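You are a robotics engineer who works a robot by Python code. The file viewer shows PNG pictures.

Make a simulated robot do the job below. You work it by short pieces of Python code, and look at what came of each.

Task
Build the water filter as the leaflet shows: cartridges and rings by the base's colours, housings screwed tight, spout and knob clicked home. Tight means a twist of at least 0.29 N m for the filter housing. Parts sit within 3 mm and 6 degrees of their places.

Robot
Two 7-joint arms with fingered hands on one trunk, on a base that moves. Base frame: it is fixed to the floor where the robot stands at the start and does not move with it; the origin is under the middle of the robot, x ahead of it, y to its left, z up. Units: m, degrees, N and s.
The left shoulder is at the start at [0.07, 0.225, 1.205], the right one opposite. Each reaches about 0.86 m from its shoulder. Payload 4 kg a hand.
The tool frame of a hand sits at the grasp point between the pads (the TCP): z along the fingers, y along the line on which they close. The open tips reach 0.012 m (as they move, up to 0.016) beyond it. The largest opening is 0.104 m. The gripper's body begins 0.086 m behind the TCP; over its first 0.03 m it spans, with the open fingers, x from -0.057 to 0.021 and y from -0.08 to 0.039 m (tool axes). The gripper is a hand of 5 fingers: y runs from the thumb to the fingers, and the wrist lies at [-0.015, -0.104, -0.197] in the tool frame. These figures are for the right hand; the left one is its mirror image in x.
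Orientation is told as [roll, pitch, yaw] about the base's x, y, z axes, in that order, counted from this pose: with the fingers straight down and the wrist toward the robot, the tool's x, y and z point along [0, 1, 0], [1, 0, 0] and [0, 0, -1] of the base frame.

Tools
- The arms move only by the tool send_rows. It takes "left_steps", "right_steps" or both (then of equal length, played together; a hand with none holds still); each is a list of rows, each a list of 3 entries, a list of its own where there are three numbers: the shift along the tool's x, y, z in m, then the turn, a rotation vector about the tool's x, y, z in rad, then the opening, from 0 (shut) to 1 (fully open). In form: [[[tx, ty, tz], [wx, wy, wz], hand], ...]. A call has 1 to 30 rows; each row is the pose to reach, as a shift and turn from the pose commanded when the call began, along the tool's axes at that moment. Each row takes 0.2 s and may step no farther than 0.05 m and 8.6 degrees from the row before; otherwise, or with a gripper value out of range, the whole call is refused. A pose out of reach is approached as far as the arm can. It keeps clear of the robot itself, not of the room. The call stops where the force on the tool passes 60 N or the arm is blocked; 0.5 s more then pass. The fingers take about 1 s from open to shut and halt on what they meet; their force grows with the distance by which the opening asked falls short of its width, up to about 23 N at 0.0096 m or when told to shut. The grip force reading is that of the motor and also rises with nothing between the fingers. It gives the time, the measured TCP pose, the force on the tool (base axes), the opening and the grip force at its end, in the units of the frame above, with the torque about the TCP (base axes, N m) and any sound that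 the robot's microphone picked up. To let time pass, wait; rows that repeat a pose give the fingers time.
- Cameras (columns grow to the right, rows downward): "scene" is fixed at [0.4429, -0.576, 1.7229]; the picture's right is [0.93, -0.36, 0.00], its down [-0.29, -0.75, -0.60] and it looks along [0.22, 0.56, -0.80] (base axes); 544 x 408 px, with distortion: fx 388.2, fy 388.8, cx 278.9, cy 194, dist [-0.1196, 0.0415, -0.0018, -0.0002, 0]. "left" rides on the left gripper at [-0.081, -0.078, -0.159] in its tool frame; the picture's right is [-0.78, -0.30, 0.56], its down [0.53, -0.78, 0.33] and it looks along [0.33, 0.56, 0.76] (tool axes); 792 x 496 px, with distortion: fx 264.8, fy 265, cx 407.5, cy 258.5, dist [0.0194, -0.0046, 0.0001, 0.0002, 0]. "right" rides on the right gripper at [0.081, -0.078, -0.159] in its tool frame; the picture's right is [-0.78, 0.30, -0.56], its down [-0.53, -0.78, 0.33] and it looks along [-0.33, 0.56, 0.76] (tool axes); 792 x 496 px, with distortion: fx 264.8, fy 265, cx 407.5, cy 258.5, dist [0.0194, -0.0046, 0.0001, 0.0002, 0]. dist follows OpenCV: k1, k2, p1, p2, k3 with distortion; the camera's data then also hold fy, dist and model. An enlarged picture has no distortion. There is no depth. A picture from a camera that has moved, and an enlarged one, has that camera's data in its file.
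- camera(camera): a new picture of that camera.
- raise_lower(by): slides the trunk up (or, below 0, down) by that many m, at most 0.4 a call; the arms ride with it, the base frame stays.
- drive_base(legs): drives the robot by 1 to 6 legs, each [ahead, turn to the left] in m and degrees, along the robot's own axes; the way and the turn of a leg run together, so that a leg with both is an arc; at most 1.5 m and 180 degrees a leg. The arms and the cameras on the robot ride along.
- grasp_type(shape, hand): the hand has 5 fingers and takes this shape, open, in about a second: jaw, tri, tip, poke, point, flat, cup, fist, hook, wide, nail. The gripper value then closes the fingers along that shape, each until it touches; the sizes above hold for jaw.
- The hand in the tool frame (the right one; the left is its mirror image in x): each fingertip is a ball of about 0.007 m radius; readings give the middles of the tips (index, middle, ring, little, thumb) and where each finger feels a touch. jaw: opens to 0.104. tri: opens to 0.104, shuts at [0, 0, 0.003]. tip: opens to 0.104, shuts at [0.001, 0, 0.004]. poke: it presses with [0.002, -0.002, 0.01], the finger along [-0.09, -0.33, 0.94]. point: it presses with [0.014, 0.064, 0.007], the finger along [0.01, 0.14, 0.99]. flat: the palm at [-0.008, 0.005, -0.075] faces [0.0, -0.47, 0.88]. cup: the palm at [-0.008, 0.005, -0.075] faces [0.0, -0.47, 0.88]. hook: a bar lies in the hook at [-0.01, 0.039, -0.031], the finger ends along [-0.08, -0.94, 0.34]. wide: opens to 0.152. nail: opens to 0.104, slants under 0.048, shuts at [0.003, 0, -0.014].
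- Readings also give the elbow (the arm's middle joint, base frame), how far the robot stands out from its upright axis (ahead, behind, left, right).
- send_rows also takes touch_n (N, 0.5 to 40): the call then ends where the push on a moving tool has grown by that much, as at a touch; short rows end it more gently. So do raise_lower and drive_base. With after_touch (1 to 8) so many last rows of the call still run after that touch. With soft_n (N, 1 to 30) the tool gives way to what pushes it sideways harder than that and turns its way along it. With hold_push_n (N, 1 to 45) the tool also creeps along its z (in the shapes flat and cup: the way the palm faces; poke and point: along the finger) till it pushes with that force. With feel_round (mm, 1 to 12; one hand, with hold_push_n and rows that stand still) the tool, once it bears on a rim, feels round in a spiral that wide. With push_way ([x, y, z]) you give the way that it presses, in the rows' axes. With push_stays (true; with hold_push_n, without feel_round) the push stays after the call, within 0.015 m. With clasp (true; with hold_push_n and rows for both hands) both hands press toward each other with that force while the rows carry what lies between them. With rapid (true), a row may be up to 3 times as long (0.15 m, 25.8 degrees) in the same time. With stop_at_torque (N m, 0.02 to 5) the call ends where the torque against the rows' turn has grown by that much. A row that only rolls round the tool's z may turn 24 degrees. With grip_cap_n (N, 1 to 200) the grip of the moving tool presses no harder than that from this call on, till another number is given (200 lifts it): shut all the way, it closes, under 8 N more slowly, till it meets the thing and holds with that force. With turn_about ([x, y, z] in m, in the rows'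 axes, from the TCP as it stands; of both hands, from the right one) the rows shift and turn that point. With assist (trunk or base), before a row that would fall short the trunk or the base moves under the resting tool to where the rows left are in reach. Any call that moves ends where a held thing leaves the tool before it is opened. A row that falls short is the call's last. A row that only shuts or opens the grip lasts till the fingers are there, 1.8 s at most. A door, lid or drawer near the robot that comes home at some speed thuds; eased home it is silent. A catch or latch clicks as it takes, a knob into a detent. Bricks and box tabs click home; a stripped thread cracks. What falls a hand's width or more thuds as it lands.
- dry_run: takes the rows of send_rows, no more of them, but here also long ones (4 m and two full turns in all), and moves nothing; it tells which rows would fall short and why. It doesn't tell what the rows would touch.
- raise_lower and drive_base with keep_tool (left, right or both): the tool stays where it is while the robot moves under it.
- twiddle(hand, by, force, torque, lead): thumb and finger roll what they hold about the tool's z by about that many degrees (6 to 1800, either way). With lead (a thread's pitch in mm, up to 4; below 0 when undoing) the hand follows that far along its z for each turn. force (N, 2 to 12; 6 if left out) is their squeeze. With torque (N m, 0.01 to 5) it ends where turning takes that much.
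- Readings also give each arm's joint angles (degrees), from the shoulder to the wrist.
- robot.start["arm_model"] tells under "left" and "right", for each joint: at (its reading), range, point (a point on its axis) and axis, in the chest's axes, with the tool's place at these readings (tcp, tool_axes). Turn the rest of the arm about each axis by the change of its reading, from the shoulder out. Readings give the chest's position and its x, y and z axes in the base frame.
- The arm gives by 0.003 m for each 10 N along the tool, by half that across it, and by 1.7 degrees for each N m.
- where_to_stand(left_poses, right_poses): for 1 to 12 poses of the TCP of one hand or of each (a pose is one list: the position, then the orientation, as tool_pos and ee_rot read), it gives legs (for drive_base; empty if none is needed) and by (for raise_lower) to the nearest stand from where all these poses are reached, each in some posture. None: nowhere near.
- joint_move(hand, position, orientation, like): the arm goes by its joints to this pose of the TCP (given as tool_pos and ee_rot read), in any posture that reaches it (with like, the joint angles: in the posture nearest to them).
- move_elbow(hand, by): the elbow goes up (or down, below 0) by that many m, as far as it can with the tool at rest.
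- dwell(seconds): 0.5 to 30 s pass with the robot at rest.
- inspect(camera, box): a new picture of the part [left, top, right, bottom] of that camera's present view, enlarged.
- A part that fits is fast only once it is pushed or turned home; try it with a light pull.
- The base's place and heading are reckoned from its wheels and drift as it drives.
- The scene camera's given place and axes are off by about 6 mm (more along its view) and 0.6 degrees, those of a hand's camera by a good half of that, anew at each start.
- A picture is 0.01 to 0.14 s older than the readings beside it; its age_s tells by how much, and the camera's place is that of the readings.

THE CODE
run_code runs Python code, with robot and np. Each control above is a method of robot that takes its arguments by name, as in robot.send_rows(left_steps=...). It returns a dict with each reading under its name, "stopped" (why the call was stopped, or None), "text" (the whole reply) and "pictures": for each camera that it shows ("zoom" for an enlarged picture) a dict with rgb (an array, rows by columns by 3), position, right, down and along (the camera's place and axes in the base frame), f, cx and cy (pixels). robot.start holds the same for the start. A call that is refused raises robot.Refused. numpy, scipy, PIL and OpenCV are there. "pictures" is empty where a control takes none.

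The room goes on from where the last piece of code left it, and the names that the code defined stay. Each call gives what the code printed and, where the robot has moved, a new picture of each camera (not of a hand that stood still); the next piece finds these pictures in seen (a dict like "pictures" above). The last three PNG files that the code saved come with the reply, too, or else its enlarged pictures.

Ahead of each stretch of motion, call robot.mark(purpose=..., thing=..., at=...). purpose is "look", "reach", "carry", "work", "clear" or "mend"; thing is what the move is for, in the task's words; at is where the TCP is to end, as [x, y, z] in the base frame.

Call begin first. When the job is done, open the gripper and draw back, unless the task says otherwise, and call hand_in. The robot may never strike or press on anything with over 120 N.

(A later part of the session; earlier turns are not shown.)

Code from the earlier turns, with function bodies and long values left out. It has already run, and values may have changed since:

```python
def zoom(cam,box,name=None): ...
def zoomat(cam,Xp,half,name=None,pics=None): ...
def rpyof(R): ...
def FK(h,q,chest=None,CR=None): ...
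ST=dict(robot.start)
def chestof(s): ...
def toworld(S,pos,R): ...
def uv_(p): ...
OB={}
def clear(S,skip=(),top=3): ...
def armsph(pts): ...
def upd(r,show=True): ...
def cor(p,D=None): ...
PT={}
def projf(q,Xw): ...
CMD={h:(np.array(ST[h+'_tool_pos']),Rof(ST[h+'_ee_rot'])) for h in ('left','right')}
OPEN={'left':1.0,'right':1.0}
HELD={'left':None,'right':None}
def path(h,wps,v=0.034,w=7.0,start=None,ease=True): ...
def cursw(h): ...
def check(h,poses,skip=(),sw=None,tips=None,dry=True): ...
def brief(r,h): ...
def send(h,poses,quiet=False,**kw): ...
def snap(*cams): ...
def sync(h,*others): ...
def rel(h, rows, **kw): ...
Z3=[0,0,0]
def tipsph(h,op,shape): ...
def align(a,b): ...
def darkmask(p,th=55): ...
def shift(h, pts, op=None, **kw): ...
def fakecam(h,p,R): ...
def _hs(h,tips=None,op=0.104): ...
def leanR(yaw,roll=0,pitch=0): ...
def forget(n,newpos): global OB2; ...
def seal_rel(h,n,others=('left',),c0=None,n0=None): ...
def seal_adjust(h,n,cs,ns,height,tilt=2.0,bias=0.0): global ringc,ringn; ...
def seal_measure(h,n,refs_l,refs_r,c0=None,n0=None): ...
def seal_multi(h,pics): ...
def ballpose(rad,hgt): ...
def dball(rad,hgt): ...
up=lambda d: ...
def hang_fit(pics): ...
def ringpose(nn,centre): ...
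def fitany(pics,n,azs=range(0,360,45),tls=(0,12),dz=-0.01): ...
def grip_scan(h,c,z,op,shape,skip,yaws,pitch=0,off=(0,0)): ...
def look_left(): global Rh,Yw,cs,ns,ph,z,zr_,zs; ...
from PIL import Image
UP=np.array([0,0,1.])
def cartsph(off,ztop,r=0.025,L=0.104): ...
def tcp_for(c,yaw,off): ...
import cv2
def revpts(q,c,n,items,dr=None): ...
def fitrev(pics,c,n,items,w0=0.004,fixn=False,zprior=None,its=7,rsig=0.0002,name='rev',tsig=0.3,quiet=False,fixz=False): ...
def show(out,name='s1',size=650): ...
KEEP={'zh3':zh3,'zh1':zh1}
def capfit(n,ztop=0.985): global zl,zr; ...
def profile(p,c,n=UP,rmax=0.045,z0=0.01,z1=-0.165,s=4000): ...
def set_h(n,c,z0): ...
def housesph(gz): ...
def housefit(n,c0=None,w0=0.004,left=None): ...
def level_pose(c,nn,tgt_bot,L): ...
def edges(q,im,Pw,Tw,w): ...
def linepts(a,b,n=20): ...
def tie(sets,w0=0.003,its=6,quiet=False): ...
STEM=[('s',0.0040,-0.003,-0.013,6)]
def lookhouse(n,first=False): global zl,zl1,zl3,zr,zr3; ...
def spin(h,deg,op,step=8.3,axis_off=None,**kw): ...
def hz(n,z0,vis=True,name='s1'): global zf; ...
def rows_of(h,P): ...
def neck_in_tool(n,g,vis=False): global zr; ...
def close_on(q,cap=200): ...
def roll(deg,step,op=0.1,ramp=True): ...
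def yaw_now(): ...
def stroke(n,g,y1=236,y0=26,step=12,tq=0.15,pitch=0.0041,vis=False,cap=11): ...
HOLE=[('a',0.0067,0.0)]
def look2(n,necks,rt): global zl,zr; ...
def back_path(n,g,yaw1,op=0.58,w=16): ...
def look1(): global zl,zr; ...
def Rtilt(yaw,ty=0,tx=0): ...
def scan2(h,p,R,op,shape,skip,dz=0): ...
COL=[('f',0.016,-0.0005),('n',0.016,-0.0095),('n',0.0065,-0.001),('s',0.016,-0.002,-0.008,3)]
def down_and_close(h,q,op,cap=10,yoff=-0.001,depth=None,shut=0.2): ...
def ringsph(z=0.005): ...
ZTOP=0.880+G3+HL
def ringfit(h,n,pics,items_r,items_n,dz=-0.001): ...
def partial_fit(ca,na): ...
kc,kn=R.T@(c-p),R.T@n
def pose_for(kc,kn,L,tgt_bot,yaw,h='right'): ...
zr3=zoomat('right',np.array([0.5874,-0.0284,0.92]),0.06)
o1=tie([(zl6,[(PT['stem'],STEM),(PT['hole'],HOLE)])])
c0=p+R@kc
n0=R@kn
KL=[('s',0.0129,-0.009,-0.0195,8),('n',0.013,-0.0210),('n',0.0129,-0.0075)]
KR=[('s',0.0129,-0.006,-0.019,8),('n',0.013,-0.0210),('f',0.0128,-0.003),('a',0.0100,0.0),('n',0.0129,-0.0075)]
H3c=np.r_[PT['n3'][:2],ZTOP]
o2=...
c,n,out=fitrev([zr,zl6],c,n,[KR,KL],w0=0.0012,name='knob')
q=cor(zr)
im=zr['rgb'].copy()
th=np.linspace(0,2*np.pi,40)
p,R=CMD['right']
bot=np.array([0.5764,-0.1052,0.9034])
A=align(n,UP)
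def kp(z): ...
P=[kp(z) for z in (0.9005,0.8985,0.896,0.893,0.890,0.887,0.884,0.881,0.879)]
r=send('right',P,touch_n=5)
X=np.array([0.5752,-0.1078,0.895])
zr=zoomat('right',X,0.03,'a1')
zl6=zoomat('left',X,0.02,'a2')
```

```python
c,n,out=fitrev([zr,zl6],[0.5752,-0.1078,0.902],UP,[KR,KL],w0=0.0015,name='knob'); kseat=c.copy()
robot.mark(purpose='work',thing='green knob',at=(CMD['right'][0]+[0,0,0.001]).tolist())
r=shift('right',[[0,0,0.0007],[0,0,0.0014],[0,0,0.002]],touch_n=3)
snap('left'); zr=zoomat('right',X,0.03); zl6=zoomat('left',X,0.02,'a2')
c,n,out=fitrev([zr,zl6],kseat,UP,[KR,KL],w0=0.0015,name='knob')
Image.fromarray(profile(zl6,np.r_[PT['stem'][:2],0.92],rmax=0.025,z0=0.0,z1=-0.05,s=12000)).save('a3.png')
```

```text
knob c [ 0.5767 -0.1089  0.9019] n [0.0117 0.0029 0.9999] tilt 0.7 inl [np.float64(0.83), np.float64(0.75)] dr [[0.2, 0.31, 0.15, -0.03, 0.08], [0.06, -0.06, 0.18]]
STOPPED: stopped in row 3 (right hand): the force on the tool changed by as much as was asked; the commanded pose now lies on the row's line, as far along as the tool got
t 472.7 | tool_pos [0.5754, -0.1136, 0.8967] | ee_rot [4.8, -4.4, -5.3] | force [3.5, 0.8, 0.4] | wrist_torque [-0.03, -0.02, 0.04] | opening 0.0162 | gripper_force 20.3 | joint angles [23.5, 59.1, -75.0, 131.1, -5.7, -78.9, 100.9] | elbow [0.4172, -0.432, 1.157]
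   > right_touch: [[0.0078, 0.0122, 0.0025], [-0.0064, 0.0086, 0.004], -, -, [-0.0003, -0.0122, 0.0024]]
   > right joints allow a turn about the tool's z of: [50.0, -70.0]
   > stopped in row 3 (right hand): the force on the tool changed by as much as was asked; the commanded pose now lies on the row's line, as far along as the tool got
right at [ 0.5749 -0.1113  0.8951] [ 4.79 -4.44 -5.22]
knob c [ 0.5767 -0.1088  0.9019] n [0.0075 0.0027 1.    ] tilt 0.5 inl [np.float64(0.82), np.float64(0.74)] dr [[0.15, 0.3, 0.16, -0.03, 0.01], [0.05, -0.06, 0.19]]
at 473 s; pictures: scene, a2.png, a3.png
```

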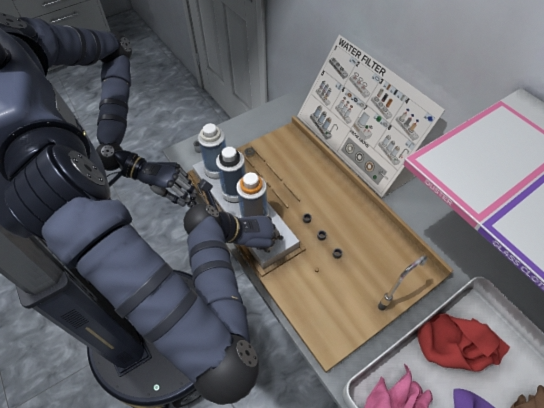

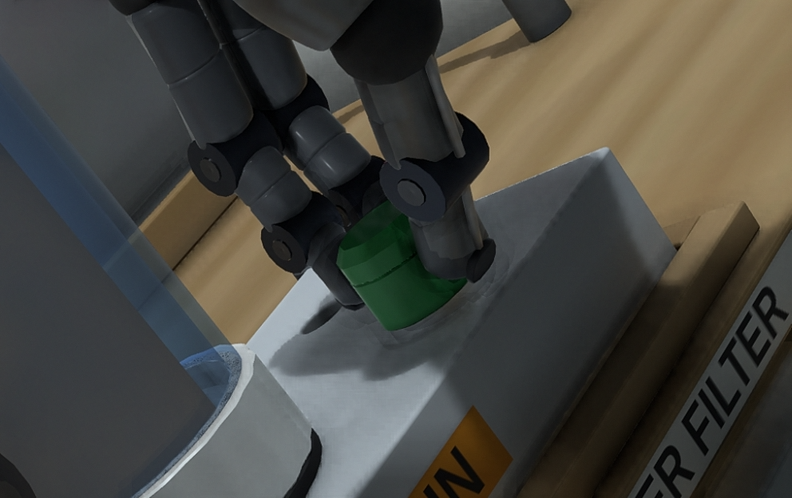

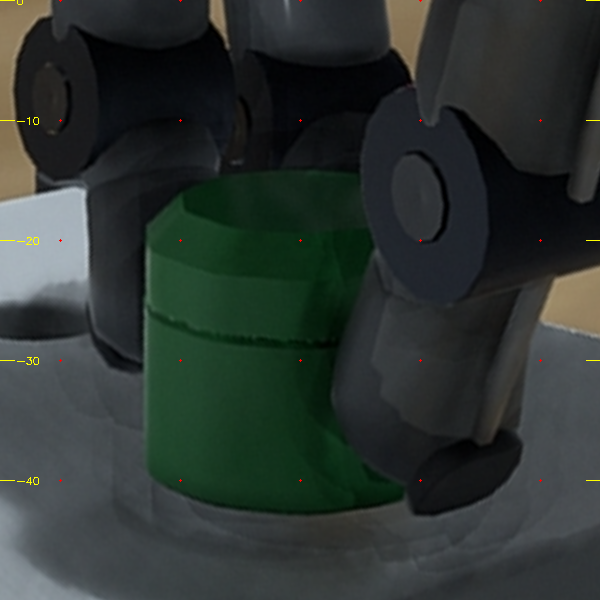

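```python
for k in ['H1','H2','H3','rails','collar','knob','stem','base','spout','shelf','hold1','peg']:
    if k in OB: print(k,[ (o[0],)+tuple(np.round(x,4).tolist() if not (o[0]=='s' and i==0) else '..' for i,x in enumerate(o[1:])) for o in OB[k]])
print(list(OB.keys()))
pcs=[KEEP['collarB'],KEEP['collarC']]
cc,n,out=fitrev(pcs,[0.657,0.226,0.8513],UP,COL,w0=0.002,fixn=True,zprior=(0.8513,0.0003),name='collar'); show(out,'a1'); print(uv_(cc))
```

```text
H1 [('c', [0.5419, 0.1665, 0.9], 0.038, 0.8839, 0.9059), ('c', [0.5419, 0.1665, 0.9], 0.035, 0.8839, 1.0134), ('c', [0.5419, 0.1665, 0.9], 0.018, 0.8839, 1.0404), ('c', [0.5419, 0.1665, 0.9], 0.0263, 1.0133, 1.0253)]
H2 [('c', [0.5646, 0.0691, 0.9], 0.038, 0.8839, 0.9059), ('c', [0.5646, 0.0691, 0.9], 0.035, 0.8839, 1.0134), ('c', [0.5646, 0.0691, 0.9], 0.018, 0.8839, 1.0404), ('c', [0.5646, 0.0691, 0.9], 0.0263, 1.0133, 1.0253)]
H3 [('c', [0.5873, -0.0284, 0.8999], 0.038, 0.8839, 0.9059), ('c', [0.5873, -0.0284, 0.8999], 0.035, 0.8839, 1.0134), ('c', [0.5873, -0.0284, 0.8999], 0.018, 0.8839, 1.0404), ('c', [0.5873, -0.0284, 0.8999], 0.0263, 1.0133, 1.0253)]
rails [('b', [0.668, -0.17, 0.84], [0.673, 0.095, 0.848]), ('b', [0.71, -0.17, 0.84], [0.715, 0.095, 0.848])]
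collar [('c', [0.6579, 0.2261, 0.8507], 0.016, 0.8413, 0.8513)]
knob [('c', [0.7517, 0.0118, 0.8512], 0.013, 0.8413, 0.8603)]
stem [('c', [0.5753, -0.1077, 0.896], 0.004, 0.8801, 0.8961)]
base [('b', [0.5118, -0.2841, 0.8413], [0.621, 0.0942, 0.8801])]
spout [('s', '..', 0.006), ('c', [0.792, -0.356, 0.8413], 0.0105, 0.8443, 0.8943)]
shelf [('b', [0.742, -1.3, 1.195], [1.1, -0.406, 1.23])]
hold1 [('c', [0.7241, -0.0634, 0.8751], 0.011, 0.8413, 0.8573)]
['knob', 'collar', 's1', 's2', 's3', 'spout', 'stem', 'base', 'wall', 'shelf', 'leaflet', 'bin', 'cup', 'table', 'white', 'black', 'orange', 'cap1', 'hold1', 'hold2', 'cap2', 'hold3', 'cap3', 'H3', 'H2', 'H1', 'rails']
collar c [0.658  0.2276 0.8524] n [0. 0. 1.] tilt 0.0 inl [np.float64(0.7), np.float64(0.78)] dr [[-0.35, -0.26, 0.13, -0.24], [0.01, 0.02, 0.0, -0.07]]
[0.6924 0.0737 0.8524]
at 473 s; pictures: a1.png
```

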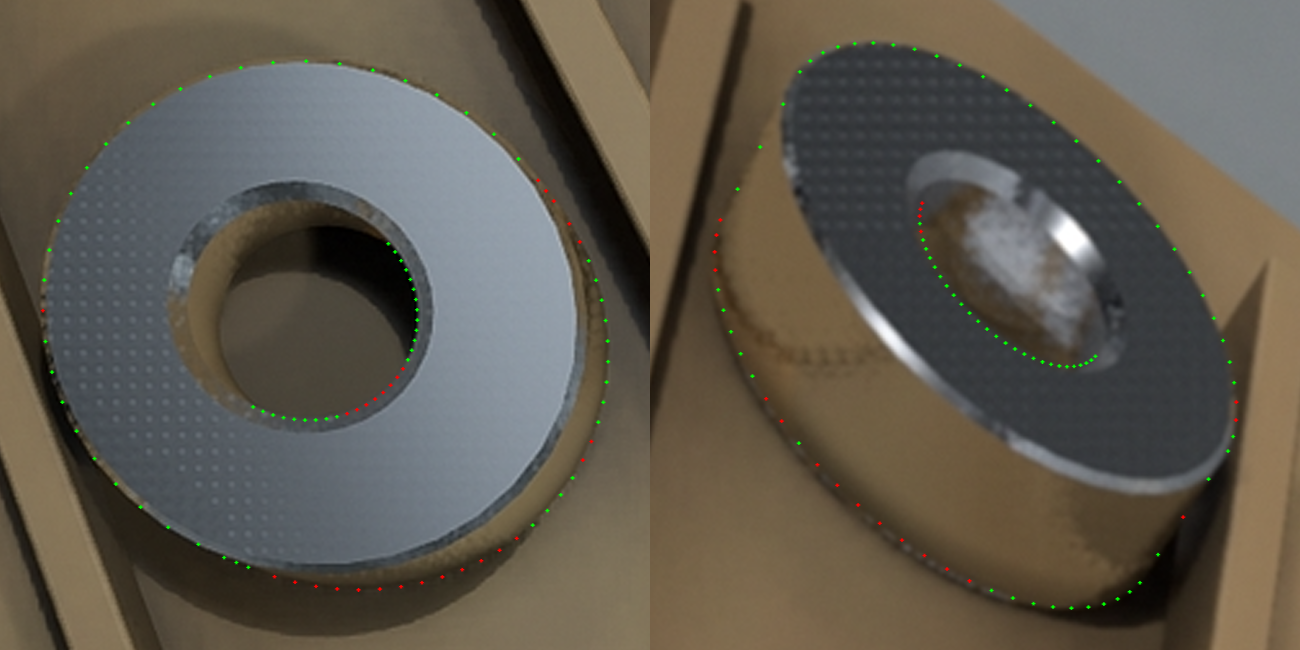

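```python
OB['knob']=[('c',np.array([0.5755,-0.108,0.89]),0.0135,0.880,0.902)]; PT['knob']=np.array([0.5755,-0.108,0.902])
for k in ['white','black','orange','cap1','cap2','cap3','s1','s2','s3']: OB.pop(k,None)
OB['rails']=[('b',np.array([0.6688,-0.17,0.84]),np.array([0.6723,0.0954,0.848])),('b',np.array([0.7096,-0.17,0.84]),np.array([0.7131,0.0954,0.848]))]
cc=np.array([0.6575,0.2268,0.8513]); ch_=chestof(ST)
print('cursw',cursw('right'))
for yaw in (100,105,110,115):
  for ty in (3,6,9,12):
    R=Rtilt(yaw,ty,0); p=np.r_[cc[:2],0.8483]-R@np.array([0.001,0,0.004])
    a,b=scan2('right',p,R,0.044,'tip',('collar','table'))
    print(yaw,ty,a,[(s,round(x,3)) for s,x in b])
print('hole')
for yaw in (20,30,40,50,60):
  for ty in (6,9):
    R=Rtilt(yaw,ty,0); p=np.r_[PT['hole'][:2],0.887]-R@np.array([0.001,0,0.004])
    a,b=scan2('right',p,R,0.044,'tip',('base','table'))
    print(yaw,ty,a,[(s,round(x,3)) for s,x in b])
```

```text
cursw -79.56295263247621
100 3 [(0.0094, 'rails', 25), (0.0138, 'H1', 15)] [(0, -0.021), (20, -0.018), (40, -0.012), (60, 0.005), (80, 0.027), (100, 0.05), (120, 0.06)]
100 6 [(0.0095, 'rails', 25), (0.0219, 'H1', 15)] [(0, -0.014), (20, -0.013), (40, -0.008), (60, 0.008), (80, 0.028), (100, 0.05), (120, 0.064)]
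100 9 [(0.0096, 'rails', 25), (0.0303, 'H1', 15)] [(0, -0.009), (20, -0.006), (40, -0.001), (60, 0.012), (80, 0.03), (100, 0.05), (120, 0.067)]
100 12 [(0.0098, 'rails', 25), (0.0389, 'H1', 15)] [(0, -0.003), (20, 0.001), (40, 0.007), (60, 0.018), (80, 0.033), (100, 0.049), (120, 0.064)]
105 3 [(0.007, 'rails', 25), (0.0182, 'H2', 15)] [(0, -0.015), (20, -0.011), (40, -0.007), (60, 0.009), (80, 0.029), (100, 0.051), (120, 0.063)]
105 6 [(0.0071, 'rails', 25), (0.0264, 'H2', 15)] [(0, -0.01), (20, -0.005), (40, 0.0), (60, 0.014), (80, 0.032), (100, 0.051), (120, 0.067)]
105 9 [(0.0072, 'rails', 25), (0.0351, 'H2', 15)] [(0, -0.003), (20, 0.003), (40, 0.009), (60, 0.02), (80, 0.035), (100, 0.051), (120, 0.065)]
105 12 [(0.0073, 'rails', 25), (0.0439, 'H2', 15)] [(0, 0.006), (20, 0.015), (40, 0.019), (60, 0.029), (80, 0.04), (100, 0.051), (120, 0.061)]
110 3 [(0.0045, 'rails', 25), (0.0208, 'H2', 15)] [(0, -0.01), (20, -0.004), (40, 0.001), (60, 0.014), (80, 0.033), (100, 0.053), (120, 0.067)]
110 6 [(0.0046, 'rails', 25), (0.03, 'H2', 15)] [(0, -0.004), (20, 0.004), (40, 0.011), (60, 0.021), (80, 0.036), (100, 0.053), (120, 0.065)]
110 9 [(0.0047, 'rails', 25), (0.0393, 'H2', 15)] [(0, 0.006), (20, 0.014), (40, 0.02), (60, 0.03), (80, 0.042), (100, 0.054), (120, 0.062)]
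110 12 [(0.0049, 'rails', 25), (0.0488, 'H2', 15)] [(0, 0.024), (20, 0.027), (40, 0.032), (60, 0.037), (80, 0.043), (100, 0.048), (120, 0.052)]
115 3 [(0.002, 'rails', 25), (0.0253, 'H2', 15)] [(0, -0.005), (20, 0.004), (40, 0.011), (60, 0.022), (80, 0.037), (100, 0.054), (120, 0.066)]
115 6 [(0.0021, 'rails', 25), (0.035, 'H2', 15)] [(0, 0.005), (20, 0.013), (40, 0.02), (60, 0.031), (80, 0.043), (100, 0.056), (120, 0.062)]
115 9 [(0.0022, 'rails', 25), (0.0448, 'H2', 15)] [(0, 0.021), (20, 0.025), (40, 0.03), (60, 0.037), (80, 0.044), (100, 0.05), (120, 0.055)]
115 12 [(0.0024, 'rails', 25), (0.0524, 'base', 25)] []
hole
20 6 [(0.0054, 'knob', 31), (0.0165, 'stem', 31)] [(0, 0.101), (20, 0.101), (40, 0.101), (60, 0.101), (80, 0.101), (100, 0.101), (120, 0.101)]
20 9 [(0.0062, 'knob', 31), (0.0172, 'stem', 31)] [(0, 0.107), (20, 0.107), (40, 0.107), (60, 0.107), (80, 0.107), (100, 0.107), (120, 0.107)]
30 6 [(0.0111, 'knob', 31), (0.022, 'stem', 31)] [(0, 0.11), (20, 0.11), (40, 0.11), (60, 0.11), (80, 0.11), (100, 0.11), (120, 0.11)]
30 9 [(0.012, 'knob', 31), (0.0226, 'stem', 32)] [(0, 0.116), (20, 0.116), (40, 0.116), (60, 0.116), (80, 0.116), (100, 0.116), (120, 0.116)]
40 6 [(0.0172, 'knob', 31), (0.0275, 'stem', 32)] [(0, 0.116), (20, 0.118), (40, 0.118), (60, 0.118), (80, 0.118), (100, 0.118), (120, 0.118)]
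40 9 [(0.0177, 'knob', 32), (0.0276, 'stem', 32)] [(0, 0.119), (20, 0.124), (40, 0.124), (60, 0.124), (80, 0.124), (100, 0.124), (120, 0.124)]
50 6 [(0.0228, 'knob', 32), (0.0327, 'stem', 32)] [(0, 0.118), (20, 0.125), (40, 0.125), (60, 0.125), (80, 0.125), (100, 0.125), (120, 0.125)]
50 9 [(0.0229, 'knob', 32), (0.0328, 'stem', 32)] [(0, 0.121), (20, 0.13), (40, 0.13), (60, 0.13), (80, 0.13), (100, 0.13), (120, 0.13)]
60 6 [(0.0281, 'knob', 32), (0.0287, 'H3', 24)] [(0, 0.119), (20, 0.131), (40, 0.131), (60, 0.131), (80, 0.131), (100, 0.131), (120, 0.131)]
60 9 [(0.0281, 'knob', 32), (0.0295, 'H3', 24)] [(0, 0.12), (20, 0.135), (40, 0.135), (60, 0.135), (80, 0.136), (100, 0.136), (120, 0.136)]
at 473 s; pictures: none, as the robot has not moved
```

```python
HELD['right']=None
p0,R0c=CMD['right']
Pa=[(p0,R0c,0.40)]
OPEN['right']=0.40
Pb=path('right',[(p0+[0,-0.001,0.028],R0c,0.42),([0.60,-0.13,0.95],[2,-2,8],0.5),([0.665,-0.125,0.965],42,0.7)])
check('right',Pa+Pb,skip=('table',))
OPEN['right']=0.0
S=toworld(tipsph('right',0.104,'tip'),Pb[-1][0],Pb[-1][1]); print(clear(S))
```

```text
11 rows; clearance: [('hand', 'base', 0.0035, 0, 32), ('hand', 'knob', 0.0063, 0, 25), ('hand', 'stem', 0.016, 0, 25), ('hand', 'H3', 0.041, 2, 14), ('hand', 'otherarm', 0.1018, 0, 0), ('arm', 'H3', 0.1077, 0, 14)]
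end q [ 22.  66. -43. 120.  50. -51.  20.]
dry: every row is in reach
right fingertips at the last pose, as now bent (base frame): [[0.671, -0.11, 0.962], [0.681, -0.127, 0.963], [0.679, -0.148, 1.032], [0.687, -0.158, 1.036], [0.654, -0.139, 0.964]]
[(0.0756, 'H3', 20), (0.0765, 'base', 32), (0.077, 'knob', 32)]
at 473 s; pictures: scene
```

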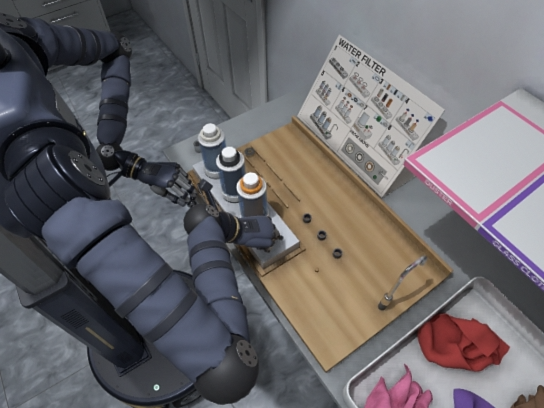

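```python
robot.mark(purpose='clear',thing='green knob',at=[0.665,-0.125,0.965])
r=send('right',Pa)
print(r.get('right_touch'))
if not r['stopped'] and ST['right_opening']>0.036:
    r=send('right',Pb)
    if not r['stopped']:
        robot.mark(purpose='reach',thing='metal collar',at=[0.6575,0.2268,0.853])
        r=robot.grasp_type(shape='tip',hand='right'); upd(r,False); OPEN['right']=1.0; brief(r,'right')
sync('right','left','scene')
print('sw',cursw('right'),ST['right_fingertips'])
X=np.array([0.59,-0.109,0.89])
zr=zoomat('right',X,0.04,'a1'); zl6=zoomat('left',X,0.03,'a2'); zs=zoomat('scene',X,0.04,'a3')
```

```text
t 474.2 | tool_pos [0.5739, -0.1136, 0.8959] | ee_rot [4.8, -4.4, -5.3] | force [-0.3, 0.1, 0.7] | wrist_torque [0.04, 0.04, 0.02] | opening 0.042 | gripper_force 0.0 | joint angles [23.4, 59.2, -75.1, 131.2, -5.7, -78.9, 101.0] | elbow [0.4183, -0.4338, 1.1579]
   > left_mean force: [-0.09, -0.11, 0.1]
   > right_mean force: [1.03, 0.48, -0.03]
   > right joints allow a turn about the tool's z of: [50.0, -70.0]
   cmd [ 0.5749 -0.1113  0.8951] [ 4.79 -4.44 -5.22]
None
t 476.6 | tool_pos [0.6646, -0.1261, 0.9645] | ee_rot [0.0, 0.2, 41.9] | force [0.2, -0.1, 0.1] | wrist_torque [0.01, -0.01, -0.01] | opening 0.0722 | gripper_force 0.0 | joint angles [46.6, 71.5, -72.2, 119.5, 49.0, -42.3, 29.3] | elbow [0.4395, -0.4605, 1.2436]
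   > right joints allow a turn about the tool's z of: [130.0, -200.0]
   cmd [ 0.665 -0.125  0.965] [ 0.  0. 42.]
t 477.5 | tool_pos [0.6642, -0.1263, 0.9645] | ee_rot [-0.1, 0.2, 41.9] | force [0.3, 0.1, -0.5] | wrist_torque [-0.01, 0.01, 0.0] | opening 0.0958 | gripper_force 0.0 | joint angles [46.5, 71.5, -72.2, 119.6, 48.8, -42.3, 29.5] | elbow [0.4395, -0.4605, 1.2436]
right at [ 0.6643 -0.1263  0.9647] [-0.15  0.13 41.97]
sw -92.2057895093765 [[0.0001, 0.0559, 0.0034], [-0.0089, -0.0036, -0.0454], [-0.0251, -0.0072, -0.0546], [-0.0354, -0.0079, -0.0613], [-0.0008, -0.0588, 0.0024]]
at 478 s; pictures: scene, right, a1.png, a2.png, a3.png
```

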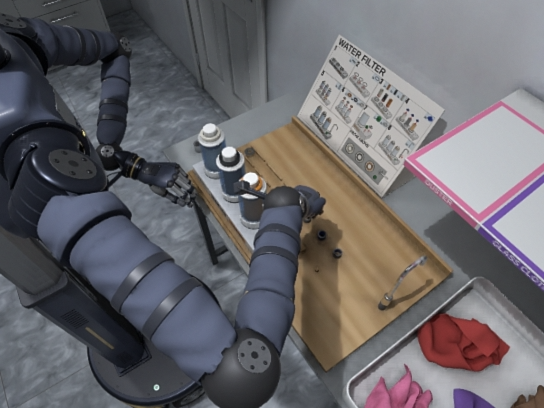

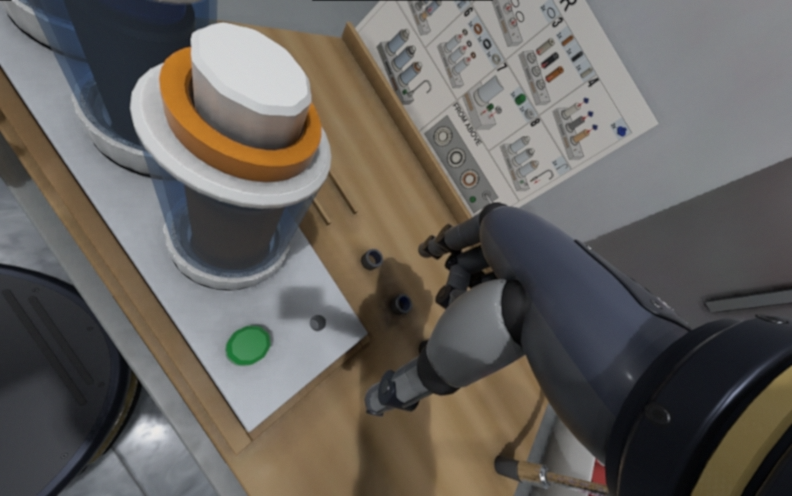

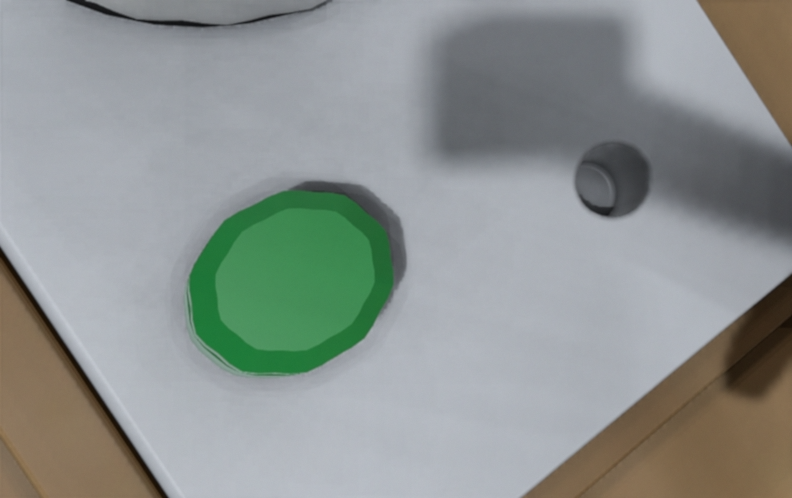

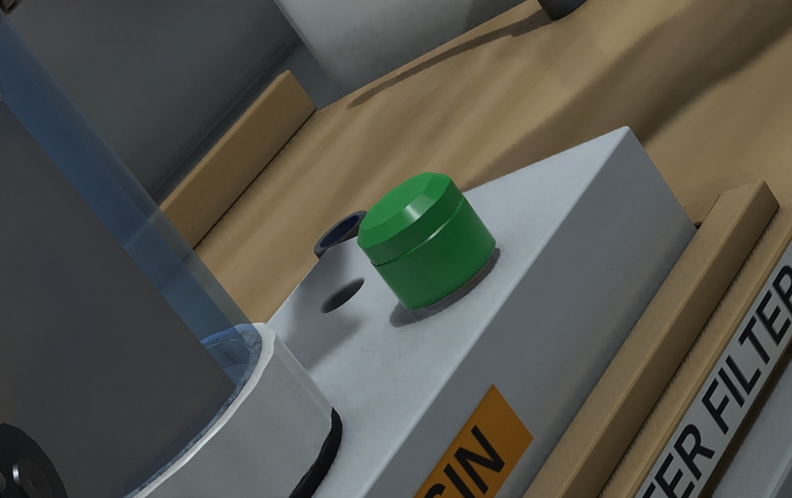

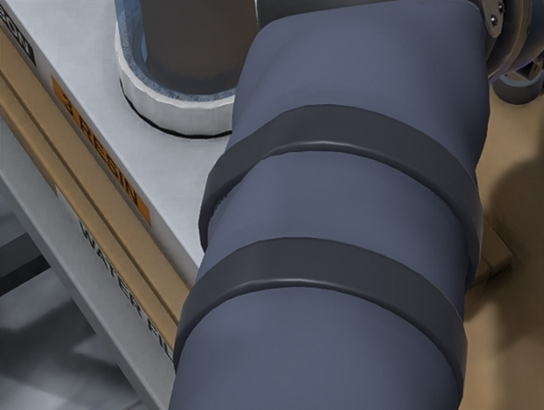

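```python
zh=zoomat('right',PT['hole'],0.015); KEEP['holeB']=zh; KEEP['holeL']=zl6
hc,n,out=fitrev([zh,zl6],PT['hole'],UP,HOLE,w0=0.0015,fixn=True,zprior=(0.880,0.0002),name='hole')
c,n,out2=fitrev([zr,zl6],[0.5755,-0.108,0.902],UP,[[('a',0.0100,0.0),('a',0.0128,-0.003)],KL+[('s',0.0129,-0.004,-0.007,3)]],w0=0.0015,name='knob'); show(out2+out,'a1',400)
zoom('right',[440,60,600,200],'a2'); zoom('right',[410,100,530,220],'a3')
```

```text
hole c [ 0.6295 -0.1109  0.8787] n [0. 0. 1.] tilt 0.0 inl [np.float64(0.98), np.float64(0.86)] dr [[0.17], [-0.18]]
knob c [ 0.5751 -0.1082  0.9025] n [-0.0289 -0.0184  0.9994] tilt 2.0 inl [np.float64(0.97), np.float64(0.82)] dr [[-0.06, 0.01], [-0.15, -0.11, -0.03, -0.09]]
at 483 s; pictures: a1.png, a2.png, a3.png
```

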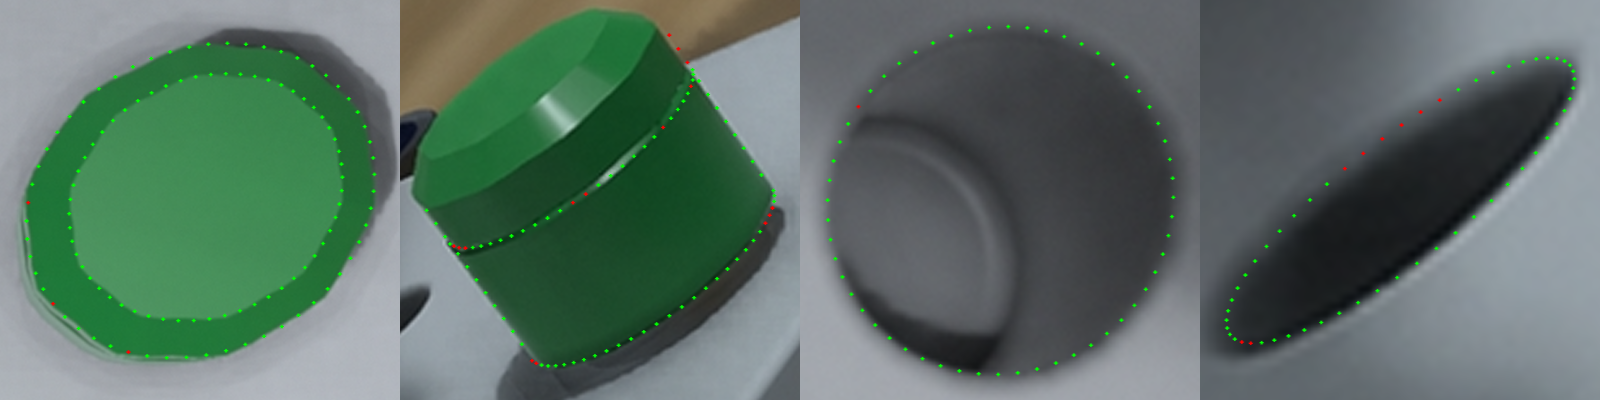

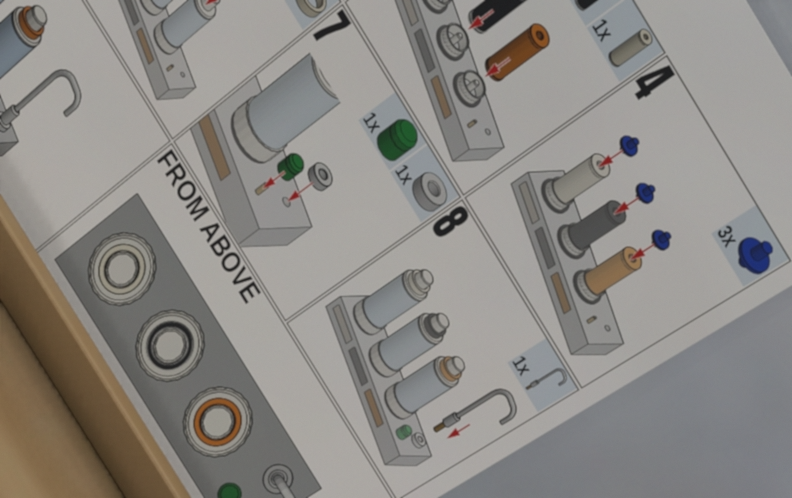

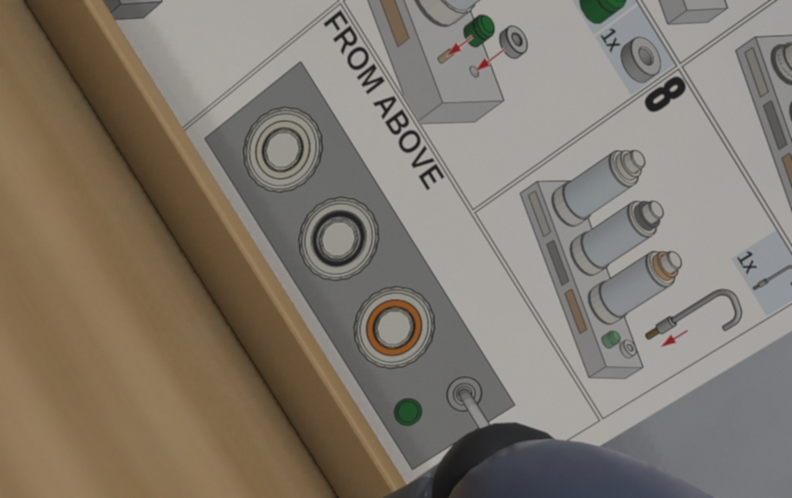

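```python
sync('right')
Rc=Rtilt(104,9,0)
offc=np.array([0.0005,0,0.003])
ph=np.r_[cc[:2],0.8635]-Rc@offc
P=path('right',[([0.722,-0.04,0.965],Rtilt(75,3),0.7),([0.708,0.11,0.945],Rtilt(97,7),0.5),(ph+[0.008,-0.02,0.035],Rtilt(103,9),0.45),(ph,Rc,0.45)])
for sw in (-70,-90): check('right',P,skip=('table',),sw=sw,dry=(sw==-90))
print(ph,rpyof(Rc))
```

```text
right at [ 0.6643 -0.1263  0.9647] [-0.15  0.14 41.96]
16 rows; clearance: [('hand', 'collar', 0.0116, 15, 32), ('hand', 'rails', 0.0146, 15, 25), ('arm', 'H3', 0.0327, 15, 10), ('hand', 'H2', 0.0401, 15, 15), ('arm', 'H2', 0.0505, 15, 11), ('hand', 'base', 0.0752, 2, 32)]
end q [ 59.  -0. -81.  42. 101. -58. -61.]
16 rows; clearance: [('hand', 'collar', 0.0116, 15, 32), ('hand', 'rails', 0.0146, 15, 25), ('hand', 'H2', 0.0401, 15, 15), ('arm', 'H3', 0.0516, 15, 10), ('arm', 'H2', 0.063, 15, 11), ('hand', 'base', 0.0752, 2, 32)]
end q [  66.   -0. -100.   42.  121.  -51.  -64.]
dry: every row is in reach
right fingertips at the last pose, as now bent (base frame): [[0.646, 0.28, 0.866], [0.677, 0.226, 0.914], [0.694, 0.228, 0.919], [0.706, 0.229, 0.924], [0.674, 0.168, 0.867]]
[0.6584 0.227  0.8664] [  9.   0. 104.]
at 486 s; pictures: scene
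```

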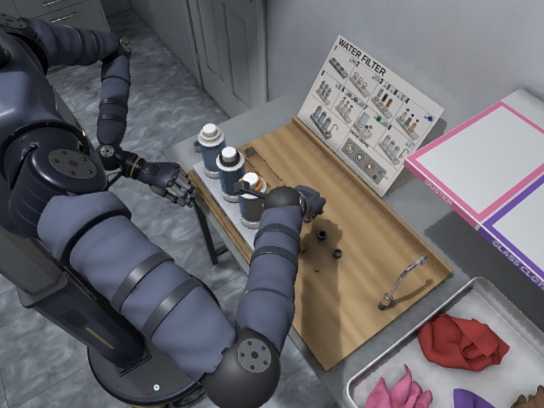

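```python
robot.mark(purpose='reach',thing='metal collar',at=[0.6584,0.227,0.853])
r=send('right',P)
sync('right','scene')
print('sw',cursw('right'),ST['right_fingertips'])
print('arm',clear(armsph(FK('right',ST['right_joint angles'],*chestof(ST))[2])))
zc=zoomat('right',cc,0.035,'a1'); zs=zoomat('scene',cc,0.04,'a3')
c,n,out=fitrev([zc],cc,UP,COL,w0=0.002,fixn=True,zprior=(0.8518,0.0004),name='collar'); show(out,'a2')
p,R=CMD['right']; print('in tool',R.T@(c-p))
```

```text
t 489.2 | tool_pos [0.6611, 0.2266, 0.8683] | ee_rot [9.0, -0.6, 104.1] | force [0.1, 0.2, 0.5] | wrist_torque [-0.02, -0.01, 0.01] | opening 0.0458 | gripper_force 0.1 | joint angles [58.0, -0.7, -77.4, 40.8, 98.3, -59.3, -61.8] | elbow [0.5481, -0.0977, 1.1537]
   > right joints allow a turn about the tool's z of: [130.0, -10.0]
   cmd [0.6584 0.227  0.8664] [  9.   0. 104.]
right at [0.6592 0.2281 0.8674] [  9.01  -0.6  104.23]
sw -66.51894061014649 [[-0.0002, 0.0309, 0.0036], [-0.009, -0.0035, -0.0473], [-0.0251, -0.0072, -0.0546], [-0.0362, -0.0081, -0.0613], [-0.0003, -0.0316, 0.0034]]
arm [(0.0312, 'H3', 10), (0.0501, 'H2', 11), (0.1065, 'H1', 12)]
collar c [0.6574 0.2249 0.8512] n [0. 0. 1.] tilt 0.0 inl [np.float64(0.92)] dr [[-0.18, -0.55, 0.5, -0.21]]
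in tool [-0.     -0.0028  0.0164]
at 489 s; pictures: scene, right, a1.png, a3.png, a2.png
```

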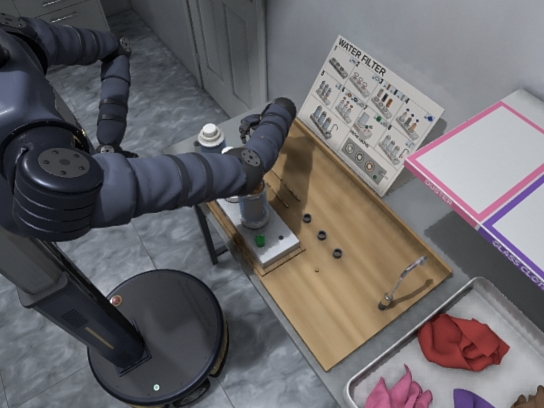

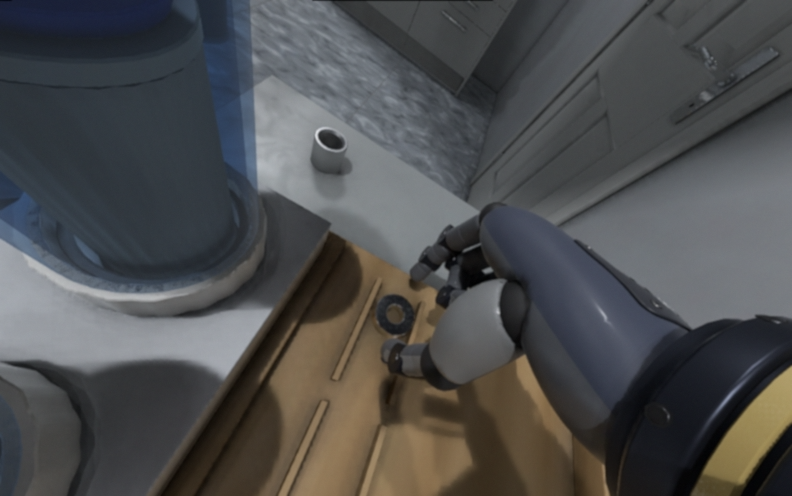

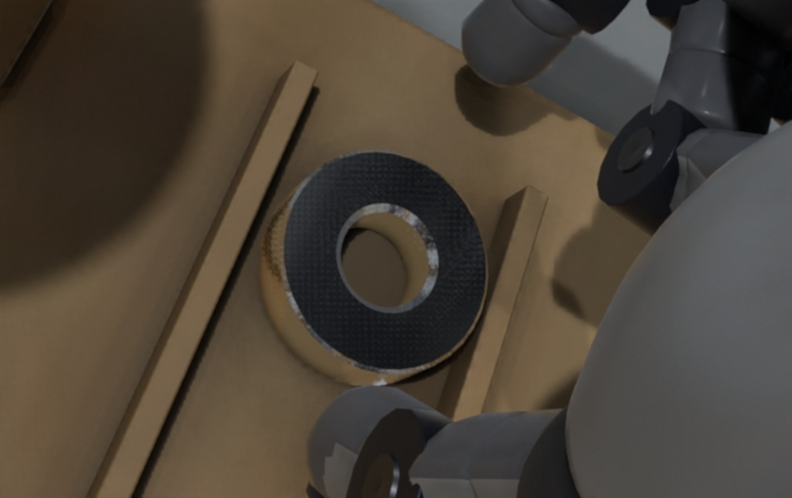

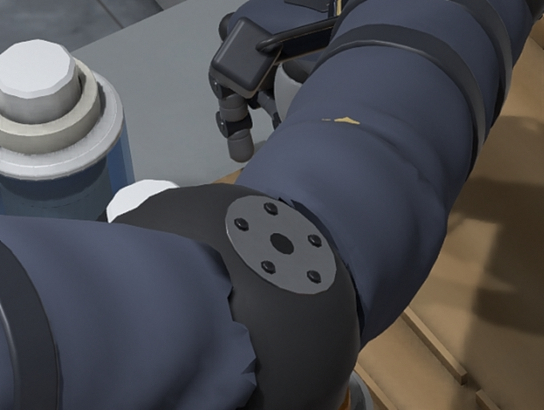

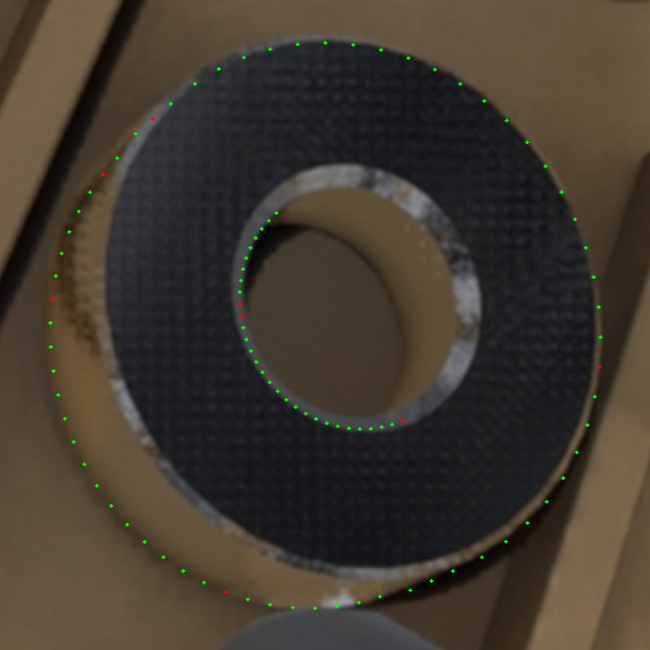

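```python
cc=c.copy(); p,R=CMD['right']
Rc=Rtilt(104,9,0); offc=np.array([-0.0002,-0.0003,0.0035])
def cp(z,o=0.42): return np.r_[cc[:2],z]-Rc@offc,Rc,o
P=[cp(0.859,0.44),cp(0.8545),cp(0.851),cp(0.849),cp(0.8475),cp(0.846)]
r=send('right',P,touch_n=2.5)
sync('right'); p,R=CMD['right']
print(r.get('right_touch'),[np.round(p+R@np.array(t),4) for t in (ST['right_fingertips'][0],ST['right_fingertips'][4])])
zc=zoomat('right',cc,0.035,'a1')
c,n,out=fitrev([zc],cc,UP,COL,w0=0.002,fixn=True,zprior=(0.8513,0.0004),name='collar')
print('in tool',R.T@(c-[0,0,0.003]-p),ST['right_fingertips'])
```

```text
STOPPED: stopped in row 6 (right hand): the force on the tool changed by as much as was asked; the commanded pose now lies on the row's line, as far along as the tool got
t 491.2 | tool_pos [0.6578, 0.2242, 0.8522] | ee_rot [9.0, 0.1, 103.7] | force [-0.1, -0.3, 0.8] | wrist_torque [0.04, 0.02, 0.0] | opening 0.0436 | gripper_force 0.0 | joint angles [56.7, -1.5, -77.4, 38.9, 97.4, -58.2, -62.7] | elbow [0.5437, -0.0968, 1.1492]
   > right_touch: [[-0.0051, 0.0306, 0.0115], -, -, -, -]
   > right joints allow a turn about the tool's z of: [130.0, -10.0]
   > stopped in row 6 (right hand): the force on the tool changed by as much as was asked; the commanded pose now lies on the row's line, as far along as the tool got
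   cmd [0.6578 0.2242 0.8522] [  9.    0.1 103.7]
right at [0.6574 0.2246 0.8518] [  8.97   0.09 103.69]
[[-0.0051, 0.0306, 0.0115], None, None, None, None] [array([0.6502, 0.253 , 0.8478]), array([0.6637, 0.1962, 0.8486])]
collar c [0.6581 0.2248 0.8507] n [0. 0. 1.] tilt 0.0 inl [np.float64(0.8)] dr [[-0.13, -0.44, 0.18, -0.08]]
in tool [-0.0013  0.0001  0.0039] [[-0.0003, 0.0293, 0.0039], [-0.009, -0.0035, -0.0473], [-0.0251, -0.0072, -0.0546], [-0.0362, -0.0081, -0.0613], [0.0001, -0.0291, 0.0033]]
at 491 s; pictures: scene, right, a1.png
```

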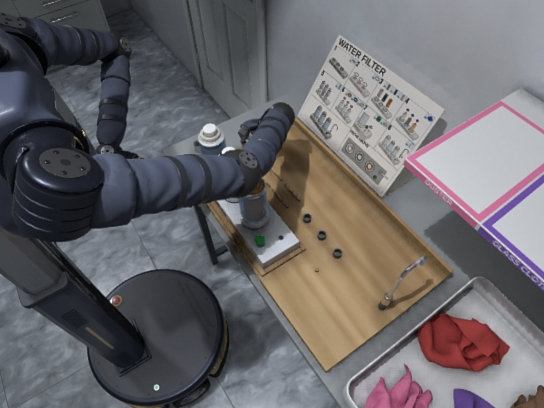

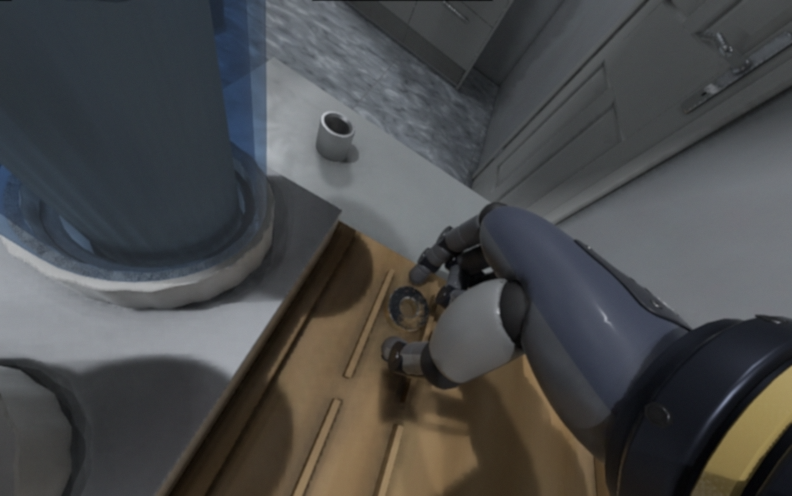

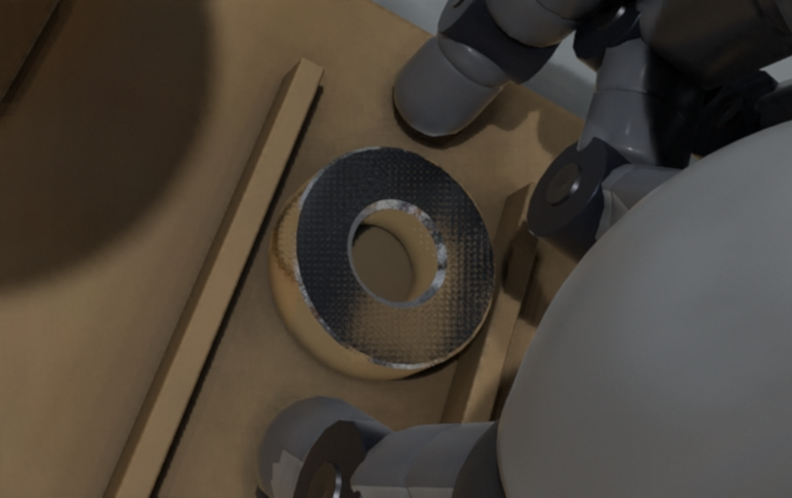

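```python
d=(R.T@(np.array([cc[0]*0.3+c[0]*0.7,cc[1]*0.3+c[1]*0.7,0])-np.r_[(p+R@offc)[:2],0])); print(d)
r=rel('right',[[d.tolist(),Z3,0.38],[d.tolist(),Z3,0.0]],grip_cap_n=6)
if ST['right_gripper_force']<4.5: r=rel('right',[[Z3,Z3,0.0]])
p,R=CMD['right']; print(ST['right_fingertips'])
zc=zoomat('right',cc,0.035,'a1')
c,n,out=fitrev([zc],cc,UP,COL,w0=0.002,zprior=(0.8511,0.0004),name='collar'); show(out,'a2')
print('in tool',R.T@(c-[0,0,0.003]-p))
```

```text
[-0.0009  0.0004 -0.0001]
STOPPED: stopped in row 1 (right hand): the held thing left the tool; the commanded pose is now the measured one
t 492.1 | tool_pos [0.6596, 0.2232, 0.8519] | ee_rot [8.9, 0.1, 103.7] | force [0.4, -0.5, 1.5] | wrist_torque [-0.04, -0.03, 0.02] | opening 0.0363 | gripper_force 0.1 | joint angles [56.8, -1.7, -77.2, 38.4, 97.5, -58.4, -63.1] | elbow [0.5439, -0.0944, 1.1477]
   > right_touch: [[-0.0047, 0.0291, 0.0116], -, -, -, [-0.0062, -0.03, 0.0116]]
   > right joints allow a turn about the tool's z of: [130.0, -10.0]
   > stopped in row 1 (right hand): the held thing left the tool; the commanded pose is now the measured one
right at [0.6588 0.2257 0.8524] [  8.9    0.06 103.66]
t 492.9 | tool_pos [0.66, 0.2245, 0.8528] | ee_rot [8.9, 0.2, 103.7] | force [-0.1, 0.6, 2.9] | wrist_torque [0.02, -0.01, 0.02] | opening 0.0194 | gripper_force 4.9 | joint angles [56.9, -1.6, -77.3, 38.5, 97.5, -58.4, -63.0] | elbow [0.5452, -0.0949, 1.15]
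   > left_mean force: [0.37, 0.21, -0.19]
   > right_mean force: [-0.02, -0.04, 3.12]
   > right_touch: [[-0.0034, 0.0175, 0.0083], -, -, -, [0.0001, -0.0183, 0.0058]]
   > right joints allow a turn about the tool's z of: [130.0, -10.0]
right at [0.6584 0.2248 0.8522] [  8.85   0.13 103.67]
[[-0.0006, 0.0193, 0.0054], [-0.009, -0.0035, -0.0473], [-0.025, -0.0064, -0.056], [-0.0358, -0.0075, -0.0621], [0.0006, -0.0215, 0.0039]]
collar c [0.658  0.2229 0.8509] n [-0.0829 -0.0605  0.9947] tilt 5.9 inl [np.float64(0.75)] dr [[-0.03, -0.16, -0.01, -0.02]]
in tool [ 0.0001 -0.0017  0.0044]
at 493 s; pictures: scene, right, a1.png, a2.png
```

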